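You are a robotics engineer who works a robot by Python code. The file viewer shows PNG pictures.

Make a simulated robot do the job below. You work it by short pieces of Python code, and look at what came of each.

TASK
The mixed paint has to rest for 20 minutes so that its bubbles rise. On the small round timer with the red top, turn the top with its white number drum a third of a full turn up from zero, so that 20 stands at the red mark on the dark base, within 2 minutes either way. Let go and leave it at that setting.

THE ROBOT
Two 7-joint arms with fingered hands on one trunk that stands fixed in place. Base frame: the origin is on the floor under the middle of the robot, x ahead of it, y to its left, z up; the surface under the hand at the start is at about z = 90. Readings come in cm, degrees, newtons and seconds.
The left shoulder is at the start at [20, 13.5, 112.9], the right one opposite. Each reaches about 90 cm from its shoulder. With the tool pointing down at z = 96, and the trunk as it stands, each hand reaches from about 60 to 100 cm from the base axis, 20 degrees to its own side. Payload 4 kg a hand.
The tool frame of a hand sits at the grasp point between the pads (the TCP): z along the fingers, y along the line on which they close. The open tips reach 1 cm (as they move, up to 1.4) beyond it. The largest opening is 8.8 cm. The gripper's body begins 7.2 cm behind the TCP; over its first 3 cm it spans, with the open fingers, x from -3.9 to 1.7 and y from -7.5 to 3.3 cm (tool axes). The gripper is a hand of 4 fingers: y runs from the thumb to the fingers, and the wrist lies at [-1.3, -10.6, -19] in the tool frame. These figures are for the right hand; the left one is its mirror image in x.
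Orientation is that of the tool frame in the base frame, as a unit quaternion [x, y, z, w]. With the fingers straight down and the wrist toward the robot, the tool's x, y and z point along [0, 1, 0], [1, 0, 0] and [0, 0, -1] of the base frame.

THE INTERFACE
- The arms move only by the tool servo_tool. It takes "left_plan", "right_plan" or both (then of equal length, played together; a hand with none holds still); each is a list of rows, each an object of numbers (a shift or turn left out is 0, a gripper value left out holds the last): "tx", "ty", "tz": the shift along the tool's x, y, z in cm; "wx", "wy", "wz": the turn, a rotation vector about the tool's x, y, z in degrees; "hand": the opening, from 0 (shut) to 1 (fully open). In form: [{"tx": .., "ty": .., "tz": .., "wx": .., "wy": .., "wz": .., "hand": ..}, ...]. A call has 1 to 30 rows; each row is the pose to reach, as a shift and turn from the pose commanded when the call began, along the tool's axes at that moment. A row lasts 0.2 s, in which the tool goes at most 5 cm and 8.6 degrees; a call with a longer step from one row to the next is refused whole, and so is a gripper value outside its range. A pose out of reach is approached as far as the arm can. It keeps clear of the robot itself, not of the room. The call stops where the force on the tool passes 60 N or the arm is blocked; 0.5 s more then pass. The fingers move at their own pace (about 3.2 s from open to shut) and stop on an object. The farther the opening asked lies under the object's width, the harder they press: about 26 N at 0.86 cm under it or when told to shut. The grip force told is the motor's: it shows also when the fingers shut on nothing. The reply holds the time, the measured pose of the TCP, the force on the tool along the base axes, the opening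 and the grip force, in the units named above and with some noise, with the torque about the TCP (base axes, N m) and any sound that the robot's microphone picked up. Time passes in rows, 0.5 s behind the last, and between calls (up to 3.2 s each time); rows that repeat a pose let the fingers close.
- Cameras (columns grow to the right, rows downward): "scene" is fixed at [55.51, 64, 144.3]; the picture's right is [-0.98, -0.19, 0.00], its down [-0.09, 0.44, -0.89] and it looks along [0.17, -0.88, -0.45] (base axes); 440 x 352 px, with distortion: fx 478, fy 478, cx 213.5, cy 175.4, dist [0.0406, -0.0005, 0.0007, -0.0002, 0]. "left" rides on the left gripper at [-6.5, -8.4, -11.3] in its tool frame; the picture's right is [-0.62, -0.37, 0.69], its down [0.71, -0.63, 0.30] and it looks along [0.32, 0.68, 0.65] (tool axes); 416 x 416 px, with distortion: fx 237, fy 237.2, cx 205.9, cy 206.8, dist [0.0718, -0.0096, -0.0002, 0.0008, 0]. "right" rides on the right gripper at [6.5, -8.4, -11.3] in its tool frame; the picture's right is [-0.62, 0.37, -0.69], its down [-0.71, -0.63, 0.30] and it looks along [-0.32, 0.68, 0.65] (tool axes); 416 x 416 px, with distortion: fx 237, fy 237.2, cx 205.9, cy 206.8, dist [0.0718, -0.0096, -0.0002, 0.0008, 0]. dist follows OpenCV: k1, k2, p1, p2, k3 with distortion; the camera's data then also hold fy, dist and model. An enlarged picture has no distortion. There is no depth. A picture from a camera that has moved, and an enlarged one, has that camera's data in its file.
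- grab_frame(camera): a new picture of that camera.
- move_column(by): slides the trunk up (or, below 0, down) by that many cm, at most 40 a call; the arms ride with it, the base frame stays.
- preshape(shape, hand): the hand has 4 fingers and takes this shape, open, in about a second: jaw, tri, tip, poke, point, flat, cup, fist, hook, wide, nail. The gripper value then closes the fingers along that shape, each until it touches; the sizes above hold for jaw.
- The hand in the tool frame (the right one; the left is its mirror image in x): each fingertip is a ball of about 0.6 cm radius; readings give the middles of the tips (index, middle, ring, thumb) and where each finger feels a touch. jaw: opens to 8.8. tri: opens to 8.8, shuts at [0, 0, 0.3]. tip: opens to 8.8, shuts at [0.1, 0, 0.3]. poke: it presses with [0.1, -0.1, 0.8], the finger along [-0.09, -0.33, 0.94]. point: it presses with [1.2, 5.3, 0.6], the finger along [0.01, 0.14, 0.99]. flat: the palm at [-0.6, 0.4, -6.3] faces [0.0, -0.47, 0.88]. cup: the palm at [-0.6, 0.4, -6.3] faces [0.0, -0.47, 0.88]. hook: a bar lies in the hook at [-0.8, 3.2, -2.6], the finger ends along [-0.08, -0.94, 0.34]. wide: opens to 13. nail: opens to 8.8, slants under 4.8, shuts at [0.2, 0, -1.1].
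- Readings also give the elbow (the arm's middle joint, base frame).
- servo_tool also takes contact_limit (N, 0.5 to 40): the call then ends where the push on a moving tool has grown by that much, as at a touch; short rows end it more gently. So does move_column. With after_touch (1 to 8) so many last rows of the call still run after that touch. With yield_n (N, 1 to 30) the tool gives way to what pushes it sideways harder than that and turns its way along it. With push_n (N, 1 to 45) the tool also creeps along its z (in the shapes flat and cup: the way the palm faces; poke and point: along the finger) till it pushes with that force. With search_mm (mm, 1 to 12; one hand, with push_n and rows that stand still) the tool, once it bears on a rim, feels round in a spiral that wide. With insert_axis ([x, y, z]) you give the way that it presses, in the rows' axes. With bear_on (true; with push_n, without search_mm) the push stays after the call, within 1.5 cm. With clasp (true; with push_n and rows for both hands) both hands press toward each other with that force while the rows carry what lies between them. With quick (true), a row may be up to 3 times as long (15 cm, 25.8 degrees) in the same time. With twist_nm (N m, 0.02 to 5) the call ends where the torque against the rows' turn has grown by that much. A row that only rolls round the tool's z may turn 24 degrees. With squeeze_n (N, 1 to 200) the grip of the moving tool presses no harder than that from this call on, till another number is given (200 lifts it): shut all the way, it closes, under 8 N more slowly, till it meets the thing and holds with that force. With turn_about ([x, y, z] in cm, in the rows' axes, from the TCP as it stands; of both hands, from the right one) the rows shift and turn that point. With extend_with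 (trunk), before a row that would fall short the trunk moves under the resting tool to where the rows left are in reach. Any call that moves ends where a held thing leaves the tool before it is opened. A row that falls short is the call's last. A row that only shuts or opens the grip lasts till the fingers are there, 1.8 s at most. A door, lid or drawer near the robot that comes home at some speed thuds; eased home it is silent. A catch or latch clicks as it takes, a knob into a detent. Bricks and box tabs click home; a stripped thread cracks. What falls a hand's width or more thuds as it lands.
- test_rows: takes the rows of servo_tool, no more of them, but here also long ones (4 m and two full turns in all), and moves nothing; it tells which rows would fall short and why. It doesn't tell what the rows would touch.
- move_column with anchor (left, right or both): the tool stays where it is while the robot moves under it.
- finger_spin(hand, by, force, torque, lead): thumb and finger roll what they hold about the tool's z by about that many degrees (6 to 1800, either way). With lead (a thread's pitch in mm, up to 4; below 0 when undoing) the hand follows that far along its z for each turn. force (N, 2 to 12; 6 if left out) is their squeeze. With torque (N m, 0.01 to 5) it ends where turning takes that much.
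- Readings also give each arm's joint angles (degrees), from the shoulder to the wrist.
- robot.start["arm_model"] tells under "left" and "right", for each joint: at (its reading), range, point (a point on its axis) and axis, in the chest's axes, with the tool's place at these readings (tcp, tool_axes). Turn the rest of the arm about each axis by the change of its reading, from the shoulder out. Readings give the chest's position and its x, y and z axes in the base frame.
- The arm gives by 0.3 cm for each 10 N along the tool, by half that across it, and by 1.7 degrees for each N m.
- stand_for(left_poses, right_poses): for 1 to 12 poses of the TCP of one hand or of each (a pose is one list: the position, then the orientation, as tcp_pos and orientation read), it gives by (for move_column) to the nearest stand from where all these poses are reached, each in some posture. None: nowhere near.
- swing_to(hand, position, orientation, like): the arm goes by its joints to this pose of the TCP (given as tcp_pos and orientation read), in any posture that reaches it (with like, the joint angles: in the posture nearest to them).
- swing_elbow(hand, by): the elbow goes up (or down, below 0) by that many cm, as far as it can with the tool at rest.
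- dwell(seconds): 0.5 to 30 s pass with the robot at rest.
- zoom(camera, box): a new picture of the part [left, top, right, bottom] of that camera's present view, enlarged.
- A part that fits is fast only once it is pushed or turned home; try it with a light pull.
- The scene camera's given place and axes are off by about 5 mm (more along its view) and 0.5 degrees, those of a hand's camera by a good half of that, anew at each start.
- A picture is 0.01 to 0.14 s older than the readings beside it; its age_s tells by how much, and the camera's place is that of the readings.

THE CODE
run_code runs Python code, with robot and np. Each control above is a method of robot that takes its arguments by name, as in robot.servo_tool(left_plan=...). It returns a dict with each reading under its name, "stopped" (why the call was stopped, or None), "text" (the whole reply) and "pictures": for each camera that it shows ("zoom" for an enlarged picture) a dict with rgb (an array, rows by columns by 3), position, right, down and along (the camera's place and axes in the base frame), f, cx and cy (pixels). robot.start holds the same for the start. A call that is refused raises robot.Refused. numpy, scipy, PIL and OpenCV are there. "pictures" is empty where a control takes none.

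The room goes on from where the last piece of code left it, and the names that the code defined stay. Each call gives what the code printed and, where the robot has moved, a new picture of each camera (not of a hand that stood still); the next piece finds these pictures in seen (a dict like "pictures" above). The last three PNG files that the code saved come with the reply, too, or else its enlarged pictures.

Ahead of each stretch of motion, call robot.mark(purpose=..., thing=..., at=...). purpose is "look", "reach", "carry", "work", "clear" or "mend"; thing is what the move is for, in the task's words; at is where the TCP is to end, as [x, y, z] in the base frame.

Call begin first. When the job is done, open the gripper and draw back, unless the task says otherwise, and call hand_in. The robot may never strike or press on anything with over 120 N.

Request:
begin()

```text
The code runs in /workdir/runs/start0.
time_s: 0.0
left_tcp_pos: [50.89, 21.9, 115.65]
left_orientation: [0.707, 0.707, 0.0, 0.0]
left_ft_force: [-0.3, 0.4, 0.9]
left_moment: [-0.03, 0.0, 0.0]
left_grip_width: 8.75
left_grasp_force: 0.0
left_shape: jaw
left_fingertips: [[-0.51, 4.85, 0.26], [0.88, 4.97, 0.28], [2.35, 5.04, 0.05], [-0.04, -5.05, 0.09]]
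left_joint angles: [-4.8, -18.5, -24.2, 139.0, 12.2, 23.4, -30.4]
left_elbow: [11.87, 15.85, 148.19]
right_tcp_pos: [50.12, -20.07, 111.79]
right_orientation: [0.707, 0.707, -0.001, -0.001]
right_ft_force: [0.4, -0.1, -0.2]
right_moment: [0.02, -0.02, -0.02]
right_grip_width: 8.76
right_grasp_force: 0.1
right_shape: jaw
right_fingertips: [[0.5, 4.94, 0.27], [-0.95, 4.99, 0.25], [-2.31, 5.0, -0.03], [0.01, -5.0, 0.1]]
right_joint angles: [-8.8, -16.9, -25.7, 145.6, 14.2, 14.7, -30.8]
right_elbow: [13.15, -16.1, 148.24]
trunk travel left (down, up): [-58.4, 18.6]
chest position: [20.05, 0.02, 113.32]
chest axes: [[1.0, -0.0002, -0.0009], [0.0002, 1.0, 0.0], [0.0009, 0.0, 1.0]]
at 0 s; pictures: scene, right, left
```

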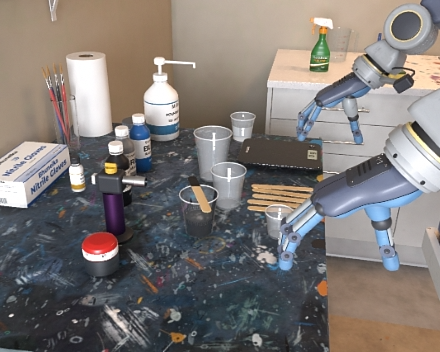

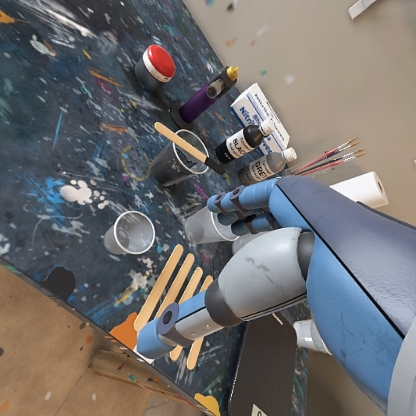

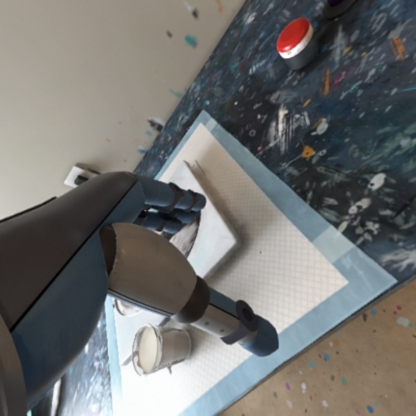

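```python
from PIL import Image
import cv2
print(robot.start.keys())
for k,p in robot.start['pictures'].items():
    print(k,{a:(b if a!='rgb' else b.shape) for a,b in p.items()})
print(robot.start['arm_model'])
zs=robot.zoom(camera='scene',box=[65,220,135,290])
zr=robot.zoom(camera='right',box=[120,32,190,102])
zl=robot.zoom(camera='left',box=[262,8,332,78])
for z in (zs,zr,zl):
    print(z['text'])
    p=z['pictures']['zoom']
    print({a:(b if a!='rgb' else b.shape) for a,b in p.items()})
```

```text
dict_keys(['stopped', 'text', 'time_s', 'left_tcp_pos', 'left_orientation', 'left_ft_force', 'left_moment', 'left_grip_width', 'left_grasp_force', 'left_shape', 'left_fingertips', 'left_joint angles', 'left_elbow', 'right_tcp_pos', 'right_orientation', 'right_ft_force', 'right_moment', 'right_grip_width', 'right_grasp_force', 'right_shape', 'right_fingertips', 'right_joint angles', 'right_elbow', 'trunk travel left (down, up)', 'chest position', 'chest axes', 'pictures', 'arm_model'])
scene {'position': array([ 55.51,  64.  , 144.3 ]), 'right': array([-0.9814, -0.1919,  0.    ]), 'down': array([-0.0859,  0.4393, -0.8942]), 'along': array([ 0.1716, -0.8776, -0.4476]), 'f': 478.0, 'cx': 213.5, 'cy': 175.4, 'fy': 478.0, 'dist': array([ 0.0406, -0.0005,  0.0007, -0.0002,  0.    ]), 'model': 'radial', 'age_s': 0.127, 'rgb': (352, 440, 3)}
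right {'position': array([ 41.65, -13.59, 123.18]), 'right': array([ 0.3688, -0.6205,  0.6921]), 'down': array([-0.6313, -0.7137, -0.3035]), 'along': array([ 0.6822, -0.325 , -0.6549]), 'f': 237.0, 'cx': 205.9, 'cy': 206.8, 'fy': 237.2, 'dist': array([ 0.0718, -0.0096, -0.0002,  0.0008,  0.    ]), 'model': 'radial', 'age_s': 0.127, 'rgb': (416, 416, 3)}
left {'position': array([ 42.31,  15.2 , 127.1 ]), 'right': array([-0.3689, -0.6197, -0.6927]), 'down': array([-0.6313,  0.714 , -0.3027]), 'along': array([ 0.6822,  0.3257, -0.6546]), 'f': 237.0, 'cx': 205.9, 'cy': 206.8, 'fy': 237.2, 'dist': array([ 0.0718, -0.0096, -0.0002,  0.0008,  0.    ]), 'model': 'radial', 'age_s': 0.127, 'rgb': (416, 416, 3)}
{'left': {'at': [-4.75, -18.47, -24.19, 139.0, 12.18, 23.44, -30.37], 'range': [[-124.0, 124.0], [-84.0, 118.0], [-147.0, 147.0], [2.0, 147.0], [-164.0, 164.0], [-115.0, 115.0], [-172.0, 172.0]], 'point': [[-0.09, 13.5, -15.25], [-0.1, 13.5, -0.25], [-3.52, 13.78, 10.0], [-8.2, 15.69, 34.99], [1.99, 18.75, 32.73], [19.96, 23.12, 21.31], [24.18, 23.12, 15.72]], 'axis': [[-0.0009, 0.0, 1.0], [0.0829, 0.9966, 0.0001], [0.3166, -0.0262, -0.9482], [-0.3117, 0.9412, -0.1301], [-0.8267, -0.2011, 0.5254], [-0.4035, 0.8628, -0.3046], [-0.6026, 0.0, 0.7981]], 'slides': [False, False, False, False, False, False, False], 'tcp': [30.57, 21.87, 2.34], 'tool_axes': [[0.0, 1.0, 0.0001], [1.0, 0.0, 0.001], [0.001, 0.0001, -1.0]]}, 'right': {'at': [-8.83, -16.88, -25.68, 145.57, 14.24, 14.72, -30.83], 'range': [[-124.0, 124.0], [-84.0, 118.0], [-147.0, 147.0], [2.0, 147.0], [-164.0, 164.0], [-115.0, 115.0], [-172.0, 172.0]], 'point': [[-0.09, -13.5, -15.25], [-0.1, -13.5, -0.25], [-3.21, -13.98, 10.09], [-7.08, -16.2, 35.19], [2.86, -18.53, 31.45], [19.31, -21.37, 17.53], [23.53, -21.37, 11.94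]], 'axis': [[0.0009, 0.0, -1.0], [-0.1535, 0.9882, -0.0001], [-0.2878, -0.0446, 0.9566], [0.2713, 0.9542, 0.1261], [0.7567, -0.1305, -0.6406], [0.4093, 0.8586, 0.3086], [0.6024, -0.0003, -0.7982]], 'slides': [False, False, False, False, False, False, False], 'tcp': [29.92, -20.12, -1.45], 'tool_axes': [[0.0003, 1.0, -0.0002], [1.0, -0.0003, 0.0008], [0.0008, -0.0002, -1.0]]}}
5.02 times; it has an f, cx and cy of its own
{'position': array([ 55.51,  64.  , 144.3 ]), 'right': array([-0.9814, -0.1919,  0.    ]), 'down': array([-0.0859,  0.4393, -0.8942]), 'along': array([ 0.1716, -0.8776, -0.4476]), 'f': 2400.9, 'cx': 787.5, 'cy': -222.7, 'age_s': 0.127, 'rgb': (351, 440, 3)}
6.05 times; it has an f, cx and cy of its own
{'position': array([ 41.65, -13.59, 123.18]), 'right': array([ 0.3688, -0.6205,  0.6921]), 'down': array([-0.6313, -0.7137, -0.3035]), 'along': array([ 0.6822, -0.325 , -0.6549]), 'f': 1434.6, 'cx': 509.6, 'cy': 1029.1, 'age_s': 0.127, 'rgb': (416, 416, 3)}
6.12 times; it has an f, cx and cy of its own
{'position': array([ 42.31,  15.2 , 127.1 ]), 'right': array([-0.3689, -0.6197, -0.6927]), 'down': array([-0.6313,  0.714 , -0.3027]), 'along': array([ 0.6822,  0.3257, -0.6546]), 'f': 1449.3, 'cx': -327.2, 'cy': 1167.8, 'age_s': 0.127, 'rgb': (416, 416, 3)}
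at 0 s; pictures: 002_zoom.png, 003_zoom.png, 004_zoom.png
```

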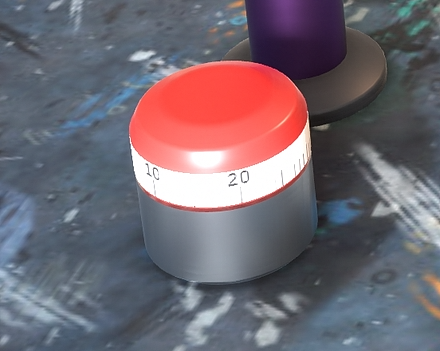

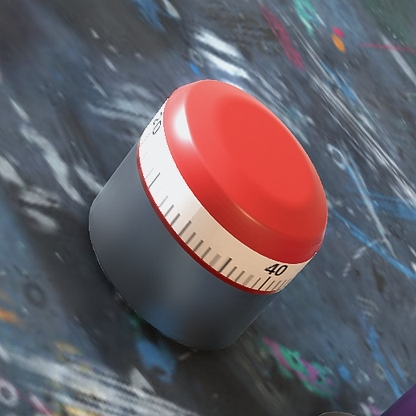

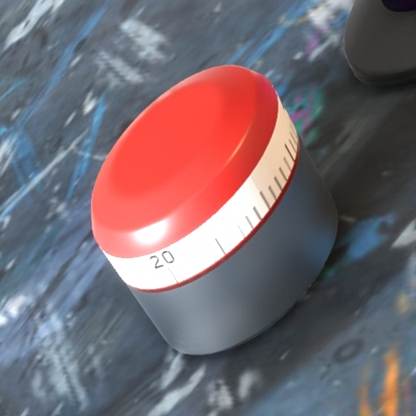

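```python
def ray(p,u,v):
    if 'dist' in p and p.get('dist') is not None:
        K=np.array([[p['f'],0,p['cx']],[0,p.get('fy',p['f']),p['cy']],[0,0,1]])
        x,y=cv2.undistortPoints(np.array([[[u,v]]],float),K,np.array(p['dist']))[0,0]
    else:
        x,y=(u-p['cx'])/p['f'],(v-p['cy'])/p['f']
    d=x*p['right']+y*p['down']+p['along']
    return np.array(p['position']),d/np.linalg.norm(d)
def proj(p,X):
    X=np.atleast_2d(X)-p['position']
    c=np.stack([X@p['right'],X@p['down'],X@p['along']],1)
    if 'dist' in p and p.get('dist') is not None:
        K=np.array([[p['f'],0,p['cx']],[0,p.get('fy',p['f']),p['cy']],[0,0,1]])
        return cv2.projectPoints(c,np.zeros(3),np.zeros(3),K,np.array(p['dist']))[0][:,0]
    return np.stack([c[:,0]/c[:,2]*p['f']+p['cx'],c[:,1]/c[:,2]*p['f']+p['cy']],1)
def tri(rs):
    A=np.zeros((3,3));b=np.zeros(3)
    for o,d in rs:
        M=np.eye(3)-np.outer(d,d);A+=M;b+=M@o
    X=np.linalg.solve(A,b)
    return X,[np.linalg.norm(np.cross(X-o,d)) for o,d in rs]
def onz(p,u,v,z):
    o,d=ray(p,u,v);return o+d*(z-o[2])/d[2]
S,Rr,L=[z['pictures']['zoom'] for z in (zs,zr,zl)]
print(tri([ray(S,217,103),ray(Rr,256,165),ray(L,172,150)]))
for n,p in zip('SRL',(S,Rr,L)):
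    Image.fromarray(p['rgb']).resize((p['rgb'].shape[1]*2,p['rgb'].shape[0]*2),Image.LANCZOS).save(f'z{n}.png')
```

```text
(array([89.73530671, -3.28957391, 94.67725429]), [np.float64(0.06150038630550795), np.float64(0.14040963089882294), np.float64(0.07941048823786367)])
at 0 s; pictures: zS.png, zR.png, zL.png
```

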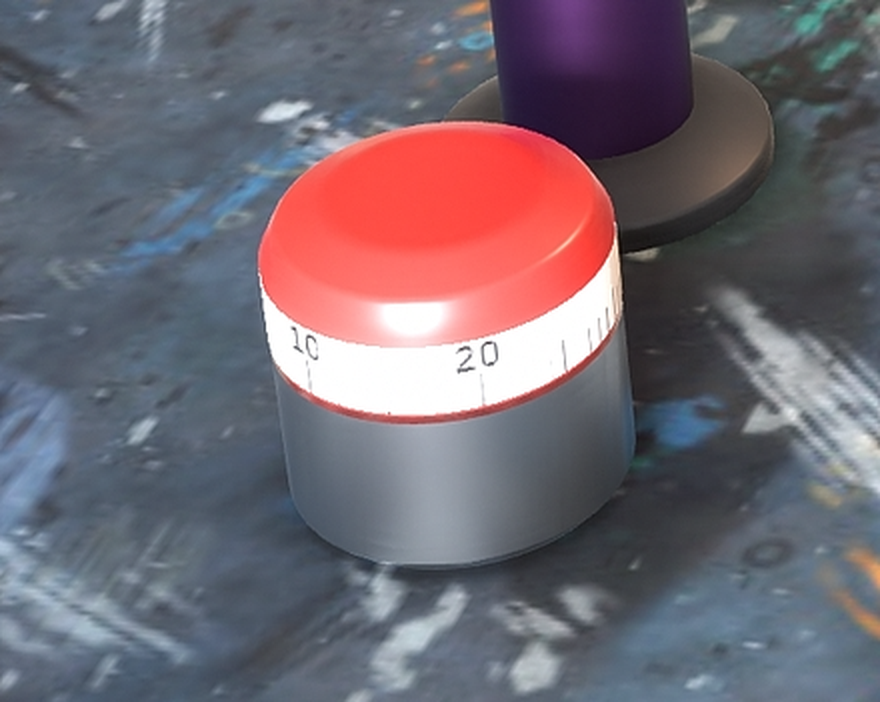

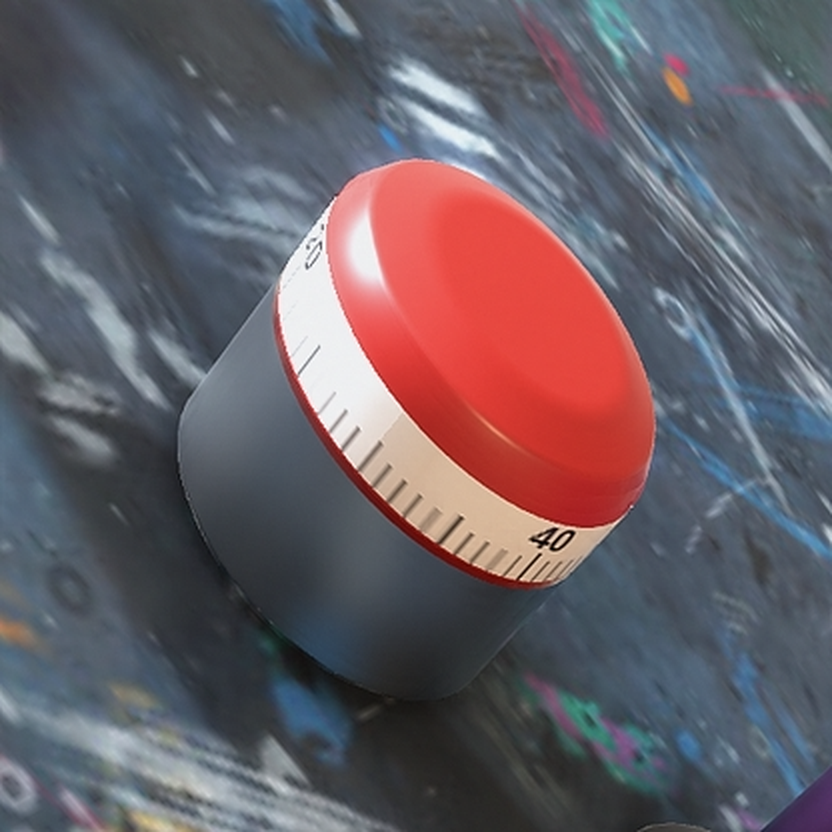

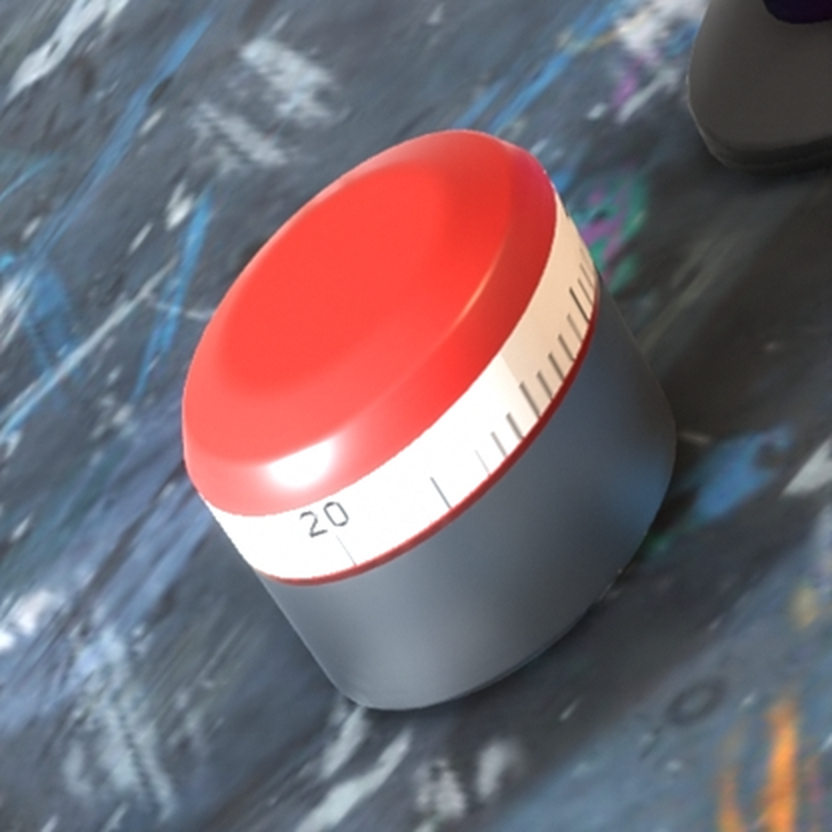

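```python
from scipy.optimize import least_squares
from scipy.spatial.transform import Rotation as Rot
pts={
 'S':(S,{'up':[(259,270),(280,308),(330,335),(400,347),(470,341),(540,318),(590,283),(613,245)],
      'lo':[(277,366),(310,394),(388,415),(484,406),(567,375),(610,335)],
      'bot':[(294,507),(340,547),(430,565),(540,544),(610,500),(633,458)]}),
 'R':(Rr,{'up':[(331,210),(326,260),(345,330),(403,413),(480,481),(560,520),(615,523)],
      'lo':[(279,300),(299,375),(359,467),(440,546),(519,580),(555,582)],
      'bot':[(178,460),(200,535),(260,617),(330,672),(400,697),(445,695)]}),
 'L':(L,{'up':[(215,506),(270,516),(350,491),(430,434),(500,355),(545,270),(557,210)],
      'lo':[(265,573),(310,579),(355,566),(450,508),(537,417),(585,335),(597,290)],
      'bot':[(355,703),(400,709),(480,686),(560,637),(630,565),(672,480)]})}
th=np.linspace(0,2*np.pi,1441)
def circ(c,r,z): return np.stack([c[0]+r*np.cos(th),c[1]+r*np.sin(th),np.full_like(th,z)],1)
def res(x):
    c=x[:2];r=x[2];zz={'up':x[3],'lo':x[4],'bot':x[5]};rb=x[6]
    out=[]
    for i,(k,(p,d)) in enumerate(pts.items()):
        off=x[7+2*i:9+2*i]
        for n,pp in d.items():
            uv=proj(p,circ(c,rb if n=='bot' else r,zz[n]))+off*p['f']*np.pi/180
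            for q in pp:
                q=(np.array(q)+.5)/2-.5
                dd=np.linalg.norm(uv-q,axis=1);j=dd.argmin();j=min(j,len(uv)-2)
                t=uv[j+1]-uv[j];t/=np.linalg.norm(t)
                out.append(t[0]*(q-uv[j])[1]-t[1]*(q-uv[j])[0])
        out+=list(off/(0.55 if k=='S' else 0.4))
    return np.array(out)
f=least_squares(res,[89.7,-3.3,3.3,93.6,92.5,89.5,3.3]+[0]*6,diff_step=None,x_scale=1)
print(f.x.round(2),np.abs(f.fun).max(),f.fun.std())
x=f.x
def ang(p,uv,off,c=x[:2],r=x[2],z=x[4]):
    P=circ(c,r,z);U=proj(p,P)+off*p['f']*np.pi/180
    vis=((P[:,:2]-c)*(p['position'][:2]-P[:,:2])).sum(1)>0
    d=np.linalg.norm(U-uv,axis=1)+1e3*(~vis);return np.degrees(th[d.argmin()])
for k,i,tk in (('S',0,{10:(310,394),20:(484,406),25:(567,375)}),('R',1,{25:(299,375),30:(359,467),35:(440,546),40:(519,580)}),('L',2,{20:(355,566),25:(450,508),30:(537,417),35:(587,326)})):
    for m,q in tk.items():
        a=ang(pts[k][0],(np.array(q)+.5)/2-.5,x[7+2*i:9+2*i]);print(k,m,a,a-6*m)
a=robot.zoom(camera='scene',box=[40,130,240,300])
b=robot.zoom(camera='right',box=[120,30,300,210])
c=robot.zoom(camera='left',box=[180,0,400,220])
```

```text
[ 8.941e+01 -3.230e+00  3.170e+00  9.414e+01  9.272e+01  8.930e+01
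  3.130e+00 -1.900e-01  8.000e-02  3.000e-02  6.000e-02 -1.200e-01
  1.000e-02] 2.553942696230212 1.0025449819220291
S 10 64.25 4.25
S 20 124.49999999999999 4.499999999999986
S 25 153.75 3.75
R 25 154.25 4.25
R 30 184.5 4.5
R 35 215.25 5.25
R 40 245.00000000000003 5.000000000000028
L 20 124.49999999999999 4.499999999999986
L 25 154.5 4.5
L 30 185.0 5.0
L 35 213.75 3.75
at 0 s; pictures: 005_zoom.png, 006_zoom.png, 007_zoom.png
```

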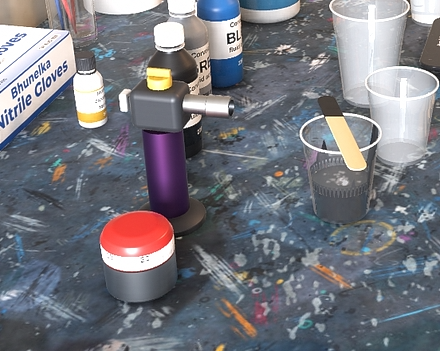

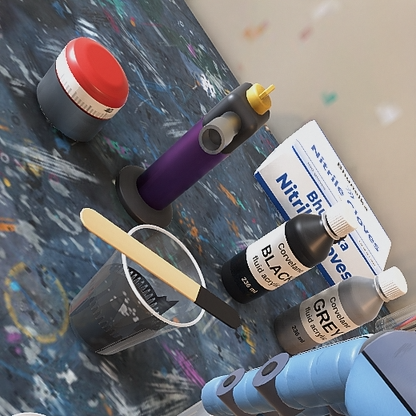

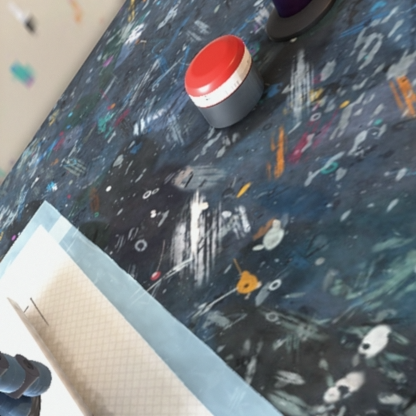

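```python
def zoom(cam,box,name=None,k=2):
    p=robot.zoom(camera=cam,box=[int(v) for v in box])['pictures']['zoom']
    if name: Image.fromarray(p['rgb']).resize((p['rgb'].shape[1]*k,p['rgb'].shape[0]*k),Image.LANCZOS).save(name)
    return p
TS=zoom('scene',[70,150,180,250],'tS.png')
TR=zoom('right',[160,50,250,140],'tR.png')
TL=zoom('left',[290,0,380,90],'tL.png')
```

```text
at 0 s; pictures: tS.png, tR.png, tL.png
```

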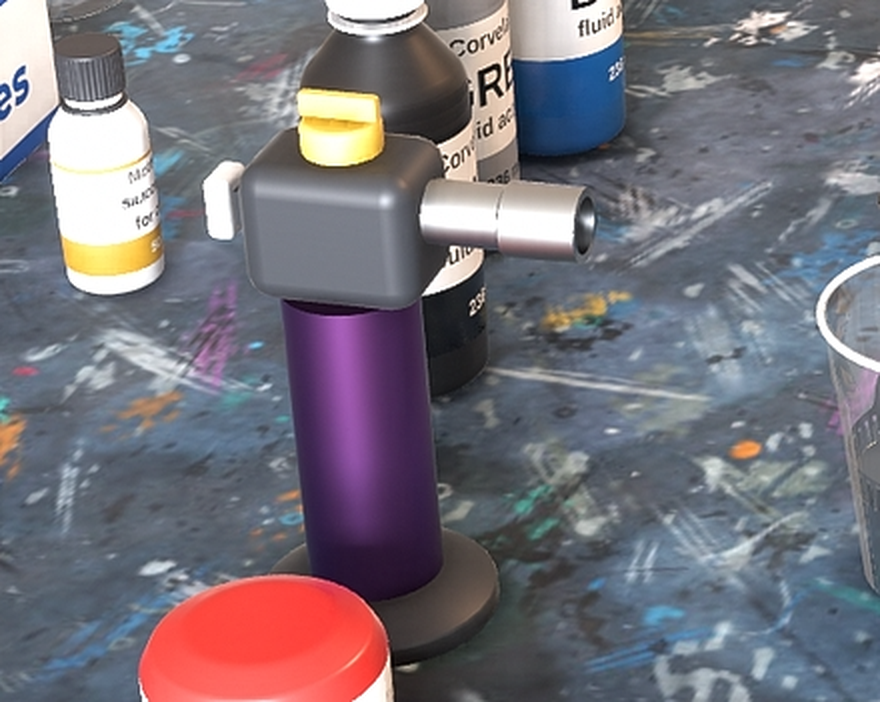

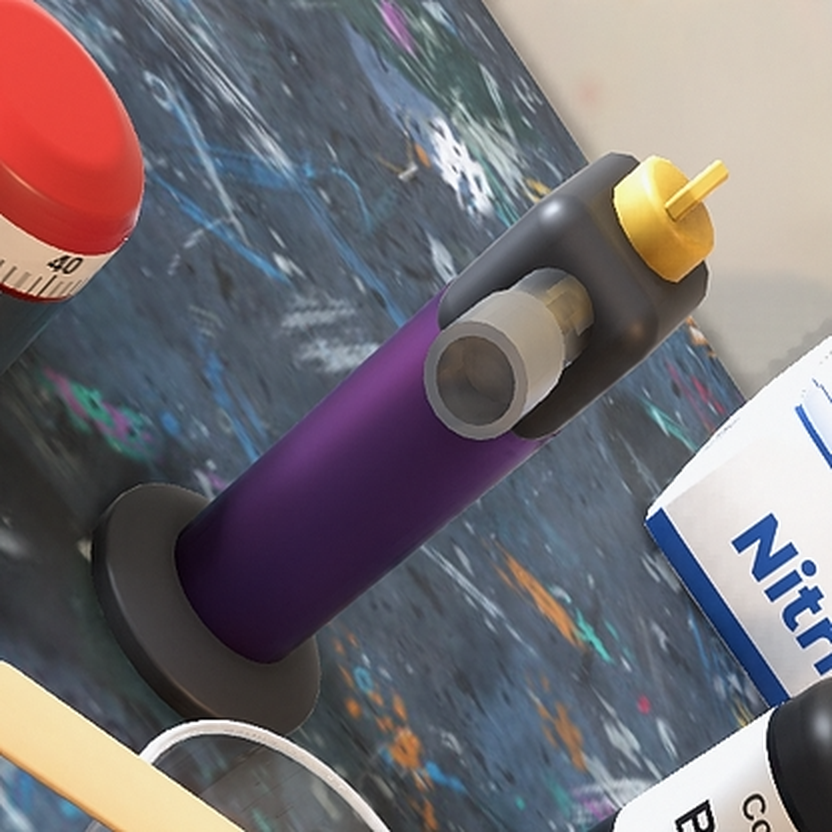

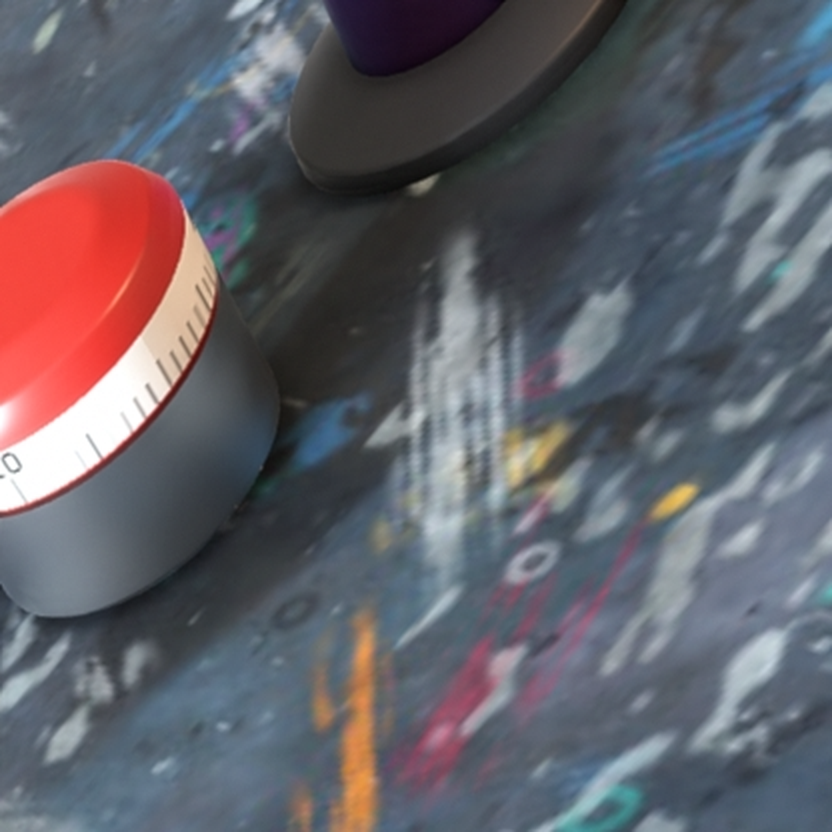

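```python
def r2(p,u,v): return ray(p,(u+.5)/2-.5,(v+.5)/2-.5)
print('nozzle',tri([r2(TS,586,224),r2(TR,476,380)]))
print('knob fin near top',tri([r2(TS,377,97),r2(TR,718,178)]))
print('corner',tri([r2(TS,397,185),r2(TR,556,208)]))
print('base',tri([r2(TS,376,568),r2(TR,245,585)]))
print('table ring',tri([r2(S,768,552),r2(Rr,70,588),r2(L,695,703)]))
P0=robot.start['pictures']
print('stick end',tri([ray(P0['scene'],207,211),ray(P0['right'],156,125)]))
print('cup rim',tri([ray(P0['scene'],198,194),ray(P0['right'],191,152)]))
R0=Rot.from_matrix(np.array([[0,1,0],[1,0,0],[0,0,-1]]).T)
def Ry(yaw): return Rot.from_euler('z',yaw,degrees=True)*R0
def rows_from(p0,Rc,poses,hand=None):
    out=[]
    for i,(p,R) in enumerate(poses):
        t=Rc.inv().apply(np.array(p)-p0);w=(Rc.inv()*R).as_rotvec(degrees=True)
        d=dict(tx=t[0],ty=t[1],tz=t[2],wx=w[0],wy=w[1],wz=w[2]);d={k:float(v) for k,v in d.items()}
        if hand is not None: d['hand']=float(hand[i] if np.ndim(hand) else hand)
        out.append(d)
    return out
C=np.array([89.4,-3.25,93.7])
for h in ('left','right'):
    p0=np.array(robot.start[h+'_tcp_pos']);Rc=Rot.from_quat(robot.start[h+'_orientation'])
    for yaw in (75,60,45,30,0,-45,-60,-70,-80,-90,-100):
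        r=robot.test_rows(**{h+'_plan':rows_from(p0,Rc,[(C+[0,0,10],Ry(yaw)),(C,Ry(yaw))])})
        print(h,yaw,r['text'])
```

```text
nozzle (array([ 83.87476359, -13.52708384, 102.12876897]), [np.float64(0.022875038909800294), np.float64(0.022875038909809485)])
knob fin near top (array([ 89.65734332, -13.56538371, 105.70251901]), [np.float64(0.2803159755285291), np.float64(0.2803159755285045)])
corner (array([ 88.61112544, -12.08834107, 103.44915419]), [np.float64(0.0969481904855828), np.float64(0.09694819048559698)])
base (array([ 91.16196833, -13.55135948,  90.13819854]), [np.float64(0.12953965277381368), np.float64(0.12953965277380897)])
table ring (array([83.37145071, -2.03099871, 88.85596481]), [np.float64(0.04990494155807891), np.float64(0.07447340909127324), np.float64(0.07090970895383311)])
stick end (array([ 71.5546056 , -11.87506097,  97.91937582]), [np.float64(0.0696540980240438), np.float64(0.06965409802405935)])
cup rim (array([ 74.78886814, -18.64775253,  97.48099077]), [np.float64(0.15941425555363087), np.float64(0.15941425555366293)])
left 75 left hand would fall short: row 1, 2 (row 1: the arm is stretched; short by 2.2 cm and 4.0 degrees; no clear posture reaches the last pose from here; it does with the tool turned by [-8.0, -29.0, 0.0] degrees about the base axes; with extend_with the robot looks for a place from which the rows are in reach)
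left fingertips at the last pose, as now bent (base frame): [[90.9, 1.3, 93.5], [89.6, 1.8, 93.4], [88.3, 2.1, 93.7], [87.9, -8.1, 93.6]]
left 60 every row is in reach
left fingertips at the last pose, as now bent (base frame): [[92.1, 0.7, 93.5], [90.9, 1.5, 93.4], [89.7, 2.2, 93.7], [86.7, -7.6, 93.6]]
left 45 every row is in reach
left fingertips at the last pose, as now bent (base frame): [[93.0, -0.2, 93.5], [92.1, 0.9, 93.4], [91.1, 1.9, 93.7], [85.7, -6.8, 93.6]]
left 30 every row is in reach
left fingertips at the last pose, as now bent (base frame): [[93.7, -1.3, 93.5], [93.1, 0.0, 93.4], [92.4, 1.2, 93.7], [84.9, -5.8, 93.6]]
left 0 every row is in reach
left fingertips at the last pose, as now bent (base frame): [[94.1, -3.8, 93.5], [94.2, -2.4, 93.4], [94.2, -1.0, 93.7], [84.2, -3.3, 93.6]]
left -45 every row is in reach
left fingertips at the last pose, as now bent (base frame): [[92.3, -7.1, 93.5], [93.4, -6.2, 93.4], [94.3, -5.2, 93.7], [85.7, 0.3, 93.6]]
left -60 every row is in reach
left fingertips at the last pose, as now bent (base frame): [[91.2, -7.8, 93.5], [92.5, -7.2, 93.4], [93.7, -6.5, 93.7], [86.7, 1.1, 93.6]]
left -70 every row is in reach
left fingertips at the last pose, as now bent (base frame): [[90.4, -8.1, 93.5], [91.7, -7.7, 93.4], [93.1, -7.2, 93.7], [87.5, 1.4, 93.6]]
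left -80 left hand would fall short: row 1, 2 (row 1: the arm is stretched; short by 1.0 cm and 2.0 degrees; no clear posture reaches the last pose from here; it does with the tool turned by [5.0, -30.0, 0.0] degrees about the base axes; with extend_with the robot looks for a place from which the rows are in reach)
left fingertips at the last pose, as now bent (base frame): [[89.5, -8.2, 93.5], [90.9, -8.0, 93.4], [92.3, -7.8, 93.7], [88.3, 1.6, 93.6]]
left -90 left hand would fall short: row 1, 2 (row 1: the arm is stretched; short by 2.5 cm and 5.0 degrees; no clear posture reaches the last pose from here; it does with the tool turned by [0.0, -30.0, 0.0] degrees about the base axes; with extend_with the robot looks for a place from which the rows are in reach)
left fingertips at the last pose, as now bent (base frame): [[88.7, -8.2, 93.5], [90.1, -8.3, 93.4], [91.5, -8.3, 93.7], [89.2, 1.7, 93.6]]
left -100 left hand would fall short: row 1, 2 (row 1: the arm is stretched; short by 4.0 cm and 8.0 degrees; no clear posture reaches the last pose from here; it does with the tool turned by [-5.0, -30.0, 0.0] degrees about the base axes; with extend_with the robot looks for a place from which the rows are in reach)
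left fingertips at the last pose, as now bent (base frame): [[87.8, -8.0, 93.5], [89.2, -8.4, 93.4], [90.6, -8.6, 93.7], [90.1, 1.6, 93.6]]
right 75 every row is in reach
right fingertips at the last pose, as now bent (base frame): [[90.1, 1.5, 93.7], [91.5, 1.3, 93.6], [92.9, 0.9, 93.9], [88.1, -8.2, 93.8]]
right 60 every row is in reach
right fingertips at the last pose, as now bent (base frame): [[91.4, 1.2, 93.7], [92.6, 0.6, 93.6], [93.8, -0.1, 93.9], [86.9, -7.7, 93.8]]
right 45 every row is in reach
right fingertips at the last pose, as now bent (base frame): [[92.5, 0.5, 93.7], [93.5, -0.4, 93.6], [94.5, -1.4, 93.9], [85.8, -6.9, 93.8]]
right 30 every row is in reach
right fingertips at the last pose, as now bent (base frame): [[93.4, -0.4, 93.7], [94.1, -1.6, 93.6], [94.8, -2.8, 93.9], [85.0, -5.8, 93.8]]
right 0 every row is in reach
right fingertips at the last pose, as now bent (base frame): [[94.3, -2.8, 93.7], [94.4, -4.2, 93.6], [94.4, -5.6, 93.9], [84.4, -3.3, 93.8]]
right -45 every row is in reach
right fingertips at the last pose, as now bent (base frame): [[93.2, -6.4, 93.7], [92.3, -7.5, 93.6], [91.3, -8.5, 93.9], [85.8, 0.2, 93.8]]
right -60 every row is in reach
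right fingertips at the last pose, as now bent (base frame): [[92.2, -7.3, 93.7], [91.1, -8.1, 93.6], [89.9, -8.8, 93.9], [86.9, 1.0, 93.8]]
right -70 every row is in reach
right fingertips at the last pose, as now bent (base frame): [[91.5, -7.8, 93.7], [90.2, -8.3, 93.6], [88.9, -8.8, 93.9], [87.6, 1.4, 93.8]]
right -80 right hand would fall short: row 1, 2 (row 1: the arm is stretched; short by 1.3 cm and 2.0 degrees; no clear posture reaches the last pose from here; it does with the tool turned by [25.0, -17.0, 0.0] degrees about the base axes; with extend_with the robot looks for a place from which the rows are in reach)
right fingertips at the last pose, as now bent (base frame): [[90.7, -8.1, 93.7], [89.3, -8.4, 93.6], [88.0, -8.6, 93.9], [88.5, 1.6, 93.8]]
right -90 right hand would fall short: row 1, 2 (row 1: the arm is stretched; short by 2.6 cm and 5.0 degrees; no clear posture reaches the last pose from here; it does with the tool turned by [21.0, -21.0, 0.0] degrees about the base axes; with extend_with the robot looks for a place from which the rows are in reach)
right fingertips at the last pose, as now bent (base frame): [[89.9, -8.2, 93.7], [88.5, -8.3, 93.6], [87.1, -8.3, 93.9], [89.4, 1.7, 93.8]]
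right -100 right hand would fall short: row 1, 2 (row 1: the arm is stretched; short by 3.9 cm and 9.0 degrees; no clear posture reaches the last pose from here; it does with the tool turned by [17.0, -25.0, 0.0] degrees about the base axes; with extend_with the robot looks for a place from which the rows are in reach)
right fingertips at the last pose, as now bent (base frame): [[89.0, -8.2, 93.7], [87.6, -8.1, 93.6], [86.2, -7.8, 93.9], [90.2, 1.6, 93.8]]
at 0 s; pictures: scene
```

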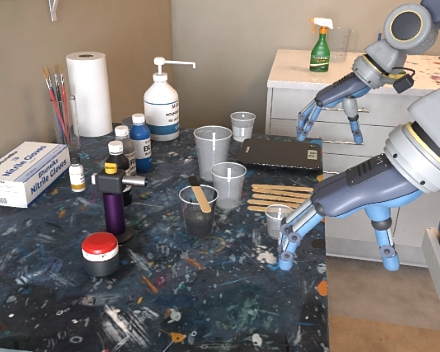

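```python
from PIL import ImageDraw
def grid(p,h,name,xs=(0,),k=2,st=None):
    st=st or robot.start
    p0=np.array(st[h+'_tcp_pos']);Rc=Rot.from_quat(st[h+'_orientation'])
    im=Image.fromarray(p['rgb']).resize((p['rgb'].shape[1]*k,p['rgb'].shape[0]*k),Image.LANCZOS);d=ImageDraw.Draw(im)
    for x_ in xs:
        for y in range(-25,11,5):
            for z in range(-25,1,5):
                u,v=proj(p,p0+Rc.apply([x_,y,z]))[0]*k
                d.ellipse([u-2,v-2,u+2,v+2],fill='red');d.text((u+3,v),f'{y},{z}',fill='yellow')
    u,v=proj(p,p0+Rc.apply([6.5 if h=='right' else -6.5,-8.4,-11.3]))[0]*k;d.ellipse([u-4,v-4,u+4,v+4],fill='lime')
    im.save(name)
HR=zoom('scene',[280,10,440,155]);grid(HR,'right','hR.png',xs=(-1.3,))
HL=zoom('scene',[240,90,440,280]);grid(HL,'left','hL.png',xs=(1.3,))
```

```text
at 0 s; pictures: hR.png, hL.png
```

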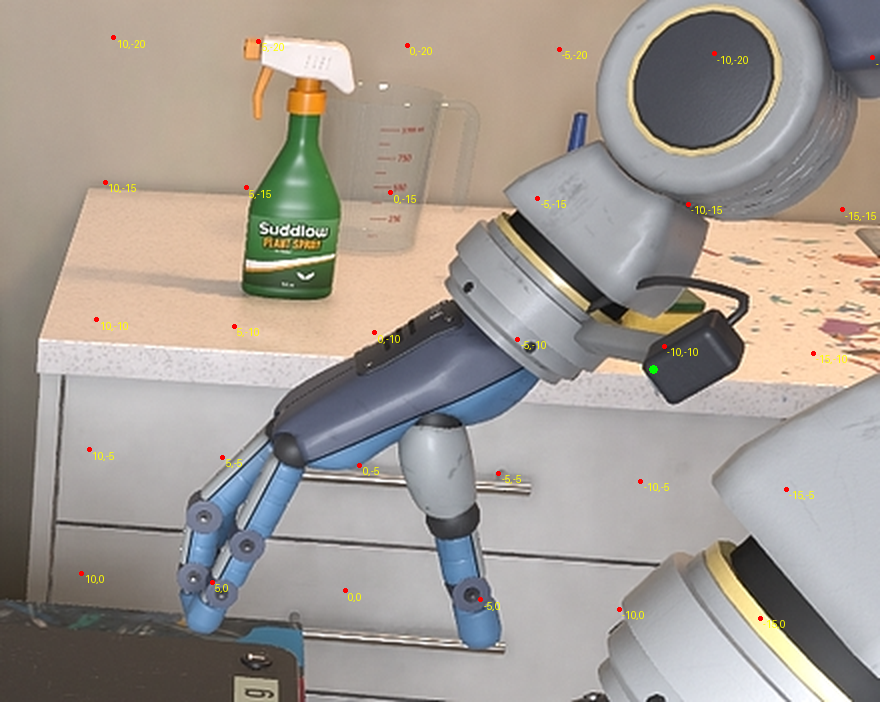

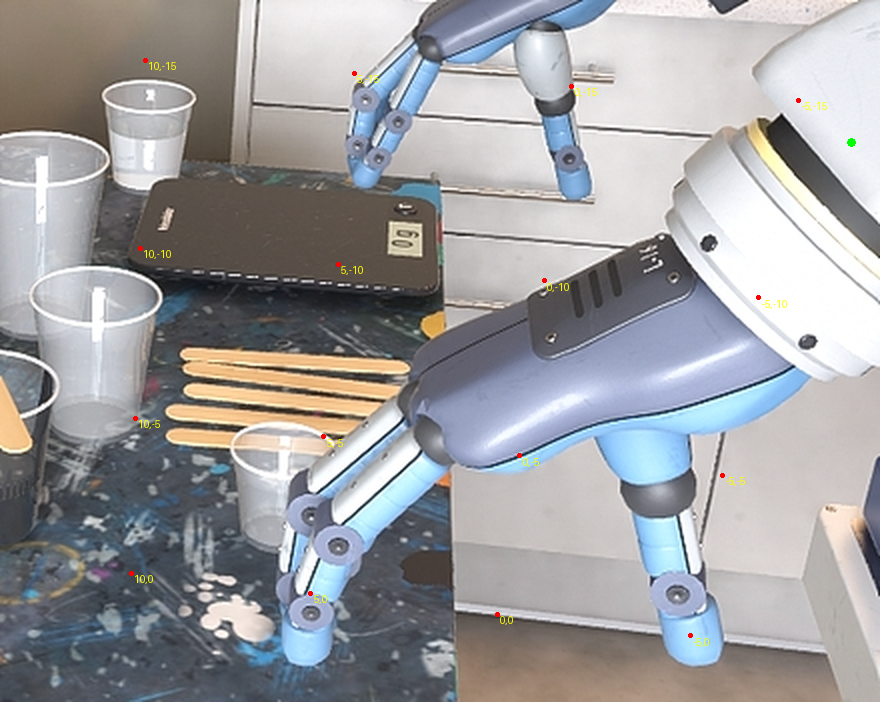

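```python
from scipy.spatial import cKDTree
def cyl(a,b,r,n=36,m=8):
    a,b=np.array(a,float),np.array(b,float);d=(b-a)/np.linalg.norm(b-a)
    u=np.cross(d,[0.3,0.5,0.81]);u/=np.linalg.norm(u);v=np.cross(d,u)
    t=np.linspace(0,2*np.pi,n,endpoint=False)
    ring=np.outer(np.cos(t),u)+np.outer(np.sin(t),v)
    return np.vstack([a+(b-a)*s+r*ring for s in np.linspace(0,1,m)]+[a+r*.5*ring,b+r*.5*ring])
def box(c,h):
    g=np.stack(np.meshgrid(*[np.linspace(-1,1,11)]*3),-1).reshape(-1,3);g=g[np.abs(g).max(1)>.99]
    return np.array(c)+g*np.array(h)
torch=np.vstack([box([90.8,-13.6,102.0],[2.7,1.8,2.0]),cyl([83.8,-13.55,102.1],[88,-13.55,102.1],1.0),cyl([90.8,-13.6,104],[90.8,-13.6,105.8],1.25),cyl([91,-13.6,89],[91,-13.6,100],1.9,m=20),cyl([91,-13.6,89],[91,-13.6,90],3.5)])
W=np.array([-1.3,-10.6,-19]);ax=np.array([0,.6026,.798])
handpc={'link':cyl(W+3*ax,W+7*ax,3.7),'flange':cyl(W+8*ax,W+10.7*ax,3.2),'wrist':cyl(W-[4.5,0,0],W+[4.5,0,0],4.4),
 'cam':box([7,-9.6,-12.3],[2,2,2]),'fing':box([-1,3.2,-2.5],[3,3,3.5]),'thumb':cyl([0,-5,.9],[0,-3,-7],1.2),'palm':box([-1,-2,-8],[3,4.5,2])}
T=cKDTree(torch)
def tcp_for(yaw,z,c=C[:2],off=(-0.45,0,0)): return np.array([c[0],c[1],z])-Ry(yaw).apply(off)
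for yaw in (65,60,55,50,40,20,0,-30,-60,-70):
    p=tcp_for(yaw,94.0)
    print(yaw,{k:round(T.query(p+Ry(yaw).apply(v))[0].min(),1) for k,v in handpc.items()})
p0=np.array(robot.start['right_tcp_pos']);Rc=Rot.from_quat(robot.start['right_orientation'])
im=Image.fromarray(HR['rgb']).resize((880,702),Image.LANCZOS);d=ImageDraw.Draw(im)
for k in ('link','flange','cam'):
    for u,v in proj(HR,p0+Rc.apply(handpc[k]))*2: d.point([u,v],fill='red')
im.save('hR.png')
for yaw in (-62,-66,-70,-73):
    print(yaw,robot.test_rows(right_plan=rows_from(p0,Rc,[(tcp_for(56,100),Ry(56))]+[(tcp_for(y,94),Ry(y)) for y in np.linspace(56,yaw,10)]))['text'].split('\n')[0])
```

```text
65 {'link': np.float64(0.7), 'flange': np.float64(0.8), 'wrist': np.float64(2.8), 'cam': np.float64(4.7), 'fing': np.float64(6.4), 'thumb': np.float64(4.1), 'palm': np.float64(1.2)}
60 {'link': np.float64(1.2), 'flange': np.float64(0.9), 'wrist': np.float64(2.9), 'cam': np.float64(5.6), 'fing': np.float64(6.2), 'thumb': np.float64(4.4), 'palm': np.float64(1.1)}
55 {'link': np.float64(1.8), 'flange': np.float64(1.2), 'wrist': np.float64(3.2), 'cam': np.float64(6.5), 'fing': np.float64(5.9), 'thumb': np.float64(4.7), 'palm': np.float64(1.2)}
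50 {'link': np.float64(2.3), 'flange': np.float64(1.5), 'wrist': np.float64(3.6), 'cam': np.float64(7.4), 'fing': np.float64(5.7), 'thumb': np.float64(5.0), 'palm': np.float64(1.3)}
40 {'link': np.float64(3.1), 'flange': np.float64(2.1), 'wrist': np.float64(4.7), 'cam': np.float64(9.2), 'fing': np.float64(5.3), 'thumb': np.float64(5.6), 'palm': np.float64(2.2)}
20 {'link': np.float64(4.7), 'flange': np.float64(3.6), 'wrist': np.float64(6.1), 'cam': np.float64(12.5), 'fing': np.float64(4.7), 'thumb': np.float64(6.9), 'palm': np.float64(3.7)}
0 {'link': np.float64(6.7), 'flange': np.float64(5.2), 'wrist': np.float64(8.2), 'cam': np.float64(15.0), 'fing': np.float64(4.5), 'thumb': np.float64(8.0), 'palm': np.float64(4.9)}
-30 {'link': np.float64(10.0), 'flange': np.float64(7.6), 'wrist': np.float64(11.8), 'cam': np.float64(17.3), 'fing': np.float64(2.4), 'thumb': np.float64(9.3), 'palm': np.float64(4.2)}
-60 {'link': np.float64(12.2), 'flange': np.float64(9.4), 'wrist': np.float64(15.2), 'cam': np.float64(17.9), 'fing': np.float64(1.4), 'thumb': np.float64(10.2), 'palm': np.float64(4.6)}
-70 {'link': np.float64(12.6), 'flange': np.float64(9.9), 'wrist': np.float64(15.9), 'cam': np.float64(17.6), 'fing': np.float64(1.5), 'thumb': np.float64(10.4), 'palm': np.float64(5.1)}
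-62 every row is in reach
-66 every row is in reach
-70 every row is in reach
-73 every row is in reach
at 0 s; pictures: scene, hR.png
```

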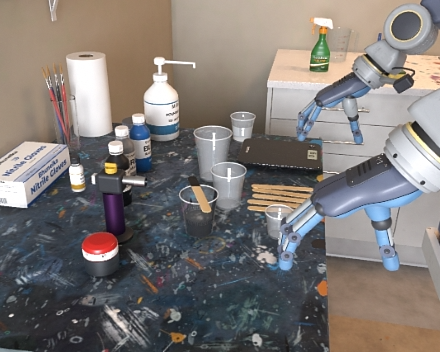

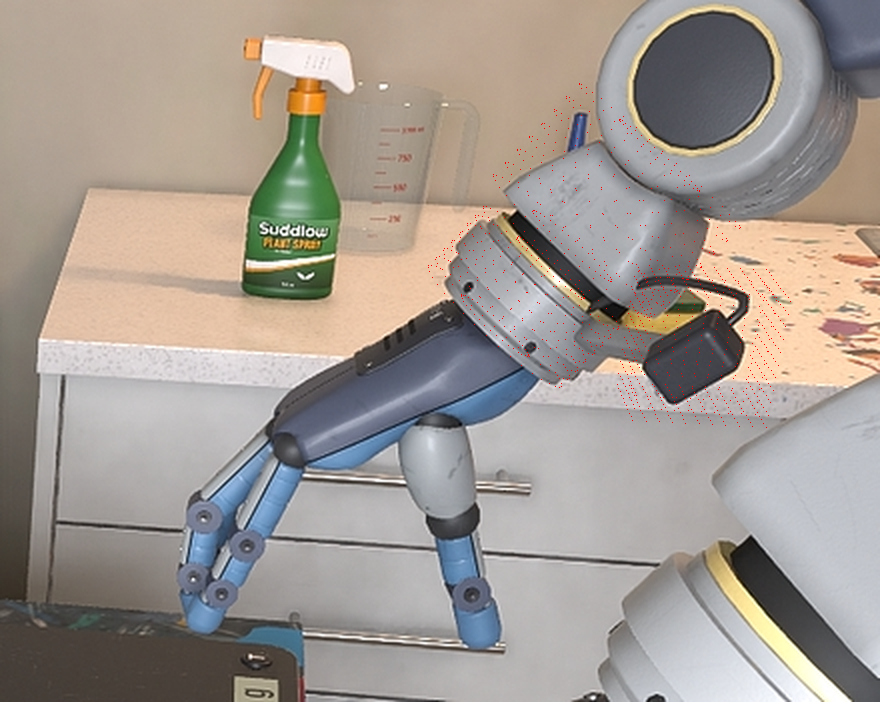

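```python
YAW0=50
goal=tcp_for(YAW0,99.0)
N=18
s=np.arange(1,N+1)/N; s=s*s*(3-2*s)
ctrl=goal+np.array([-7,-1.0,8.5])
path=[((1-t)**2*p0+2*t*(1-t)*ctrl+t*t*goal,Ry(YAW0*t)) for t in s]
allpc=np.vstack(list(handpc.values()))
print([round(T.query(p+R.apply(allpc))[0].min(),1) for p,R in path])
rows=rows_from(p0,Rc,path,hand=1.0)
t=robot.test_rows(right_plan=rows)['text'];print(t)
if 'every row' in t:
    robot.mark(purpose='reach',thing='red top of the timer',at=[float(v) for v in tcp_for(YAW0,94.2)])
    r=robot.servo_tool(right_plan=rows);print(r['text'])
    cmd=path[-1]
```

```text
[np.float64(28.3), np.float64(26.6), np.float64(24.1), np.float64(21.0), np.float64(17.2), np.float64(13.0), np.float64(9.1), np.float64(5.9), np.float64(4.8), np.float64(4.2), np.float64(4.1), np.float64(4.6), np.float64(4.7), np.float64(4.2), np.float64(3.1), np.float64(2.2), np.float64(1.8), np.float64(1.6)]
every row is in reach
right fingertips at the last pose, as now bent (base frame): [[91.8, 1.0, 99.0], [92.9, 0.2, 98.9], [94.0, -0.7, 99.2], [85.8, -6.9, 99.1]]
time_s: 4.8
left_tcp_pos: [50.91, 21.89, 115.61]
left_orientation: [0.707, 0.707, -0.001, 0.0]
left_ft_force: [-0.1, -0.5, -0.3]
left_moment: [-0.01, -0.01, -0.03]
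left_grip_width: 8.75
left_grasp_force: 0.0
left_shape: jaw
left_fingertips: [[-0.51, 4.85, 0.26], [0.88, 4.97, 0.28], [2.35, 5.04, 0.05], [-0.04, -5.05, 0.09]]
left_joint angles: [-4.7, -18.5, -24.1, 139.1, 12.2, 23.4, -30.3]
left_elbow: [11.87, 15.85, 148.19]
right_tcp_pos: [88.99, -2.94, 99.06]
right_orientation: [0.342, 0.94, -0.001, 0.002]
right_ft_force: [0.5, -1.3, 0.5]
right_moment: [0.02, 0.02, 0.0]
right_grip_width: 8.77
right_grasp_force: 0.1
right_shape: jaw
right_fingertips: [[0.5, 4.94, 0.27], [-0.95, 4.99, 0.25], [-2.31, 5.0, -0.03], [0.01, -5.0, 0.1]]
right_joint angles: [-12.7, 60.4, -25.0, 58.0, 64.5, 53.2, -81.9]
right_elbow: [52.15, -7.98, 127.66]
right joints allow a turn about the tool's z of: [120.0, -30.0]
trunk travel left (down, up): [-58.4, 18.6]
chest position: [20.1, -0.06, 113.19]
chest axes: [[1.0, 0.0, -0.0014], [0.0, 1.0, -0.0001], [0.0014, 0.0001, 1.0]]
at 5 s; pictures: scene, right
```

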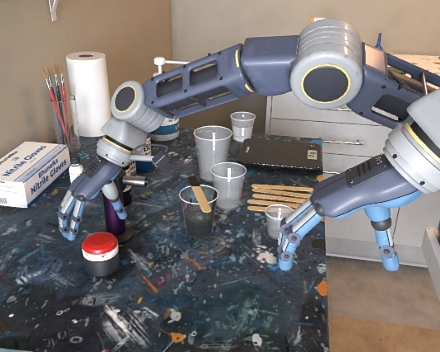

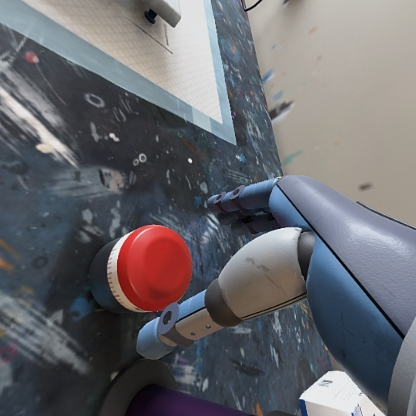

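```python
st1=r
H1=zoom('right',[75,200,225,350])
S1=zoom('scene',[45,130,185,290])
L1=zoom('left',[262,0,342,80])
def overlay(p,name,x,k=2,st=None):
    im=Image.fromarray(p['rgb']).resize((p['rgb'].shape[1]*k,p['rgb'].shape[0]*k),Image.LANCZOS);d=ImageDraw.Draw(im)
    for rr,z in ((x[2],x[3]),(x[2],x[4]),(x[6],x[5])):
        for u,v in (proj(p,circ(x[:2],rr,z)[::16])+.5)*k-.5: d.ellipse([u-1,v-1,u+1,v+1],fill='lime')
    if st:
        for u,v in (proj(p,np.array(st['right_tcp_pos'])+Rot.from_quat(st['right_orientation']).apply(st['right_fingertips']))+.5)*k-.5: d.ellipse([u-3,v-3,u+3,v+3],fill='yellow')
    im.save(name)
overlay(H1,'a.png',x,st=r);overlay(S1,'b.png',x,st=r);overlay(L1,'c.png',x,st=r)
```

```text
at 5 s; pictures: a.png, b.png, c.png
```

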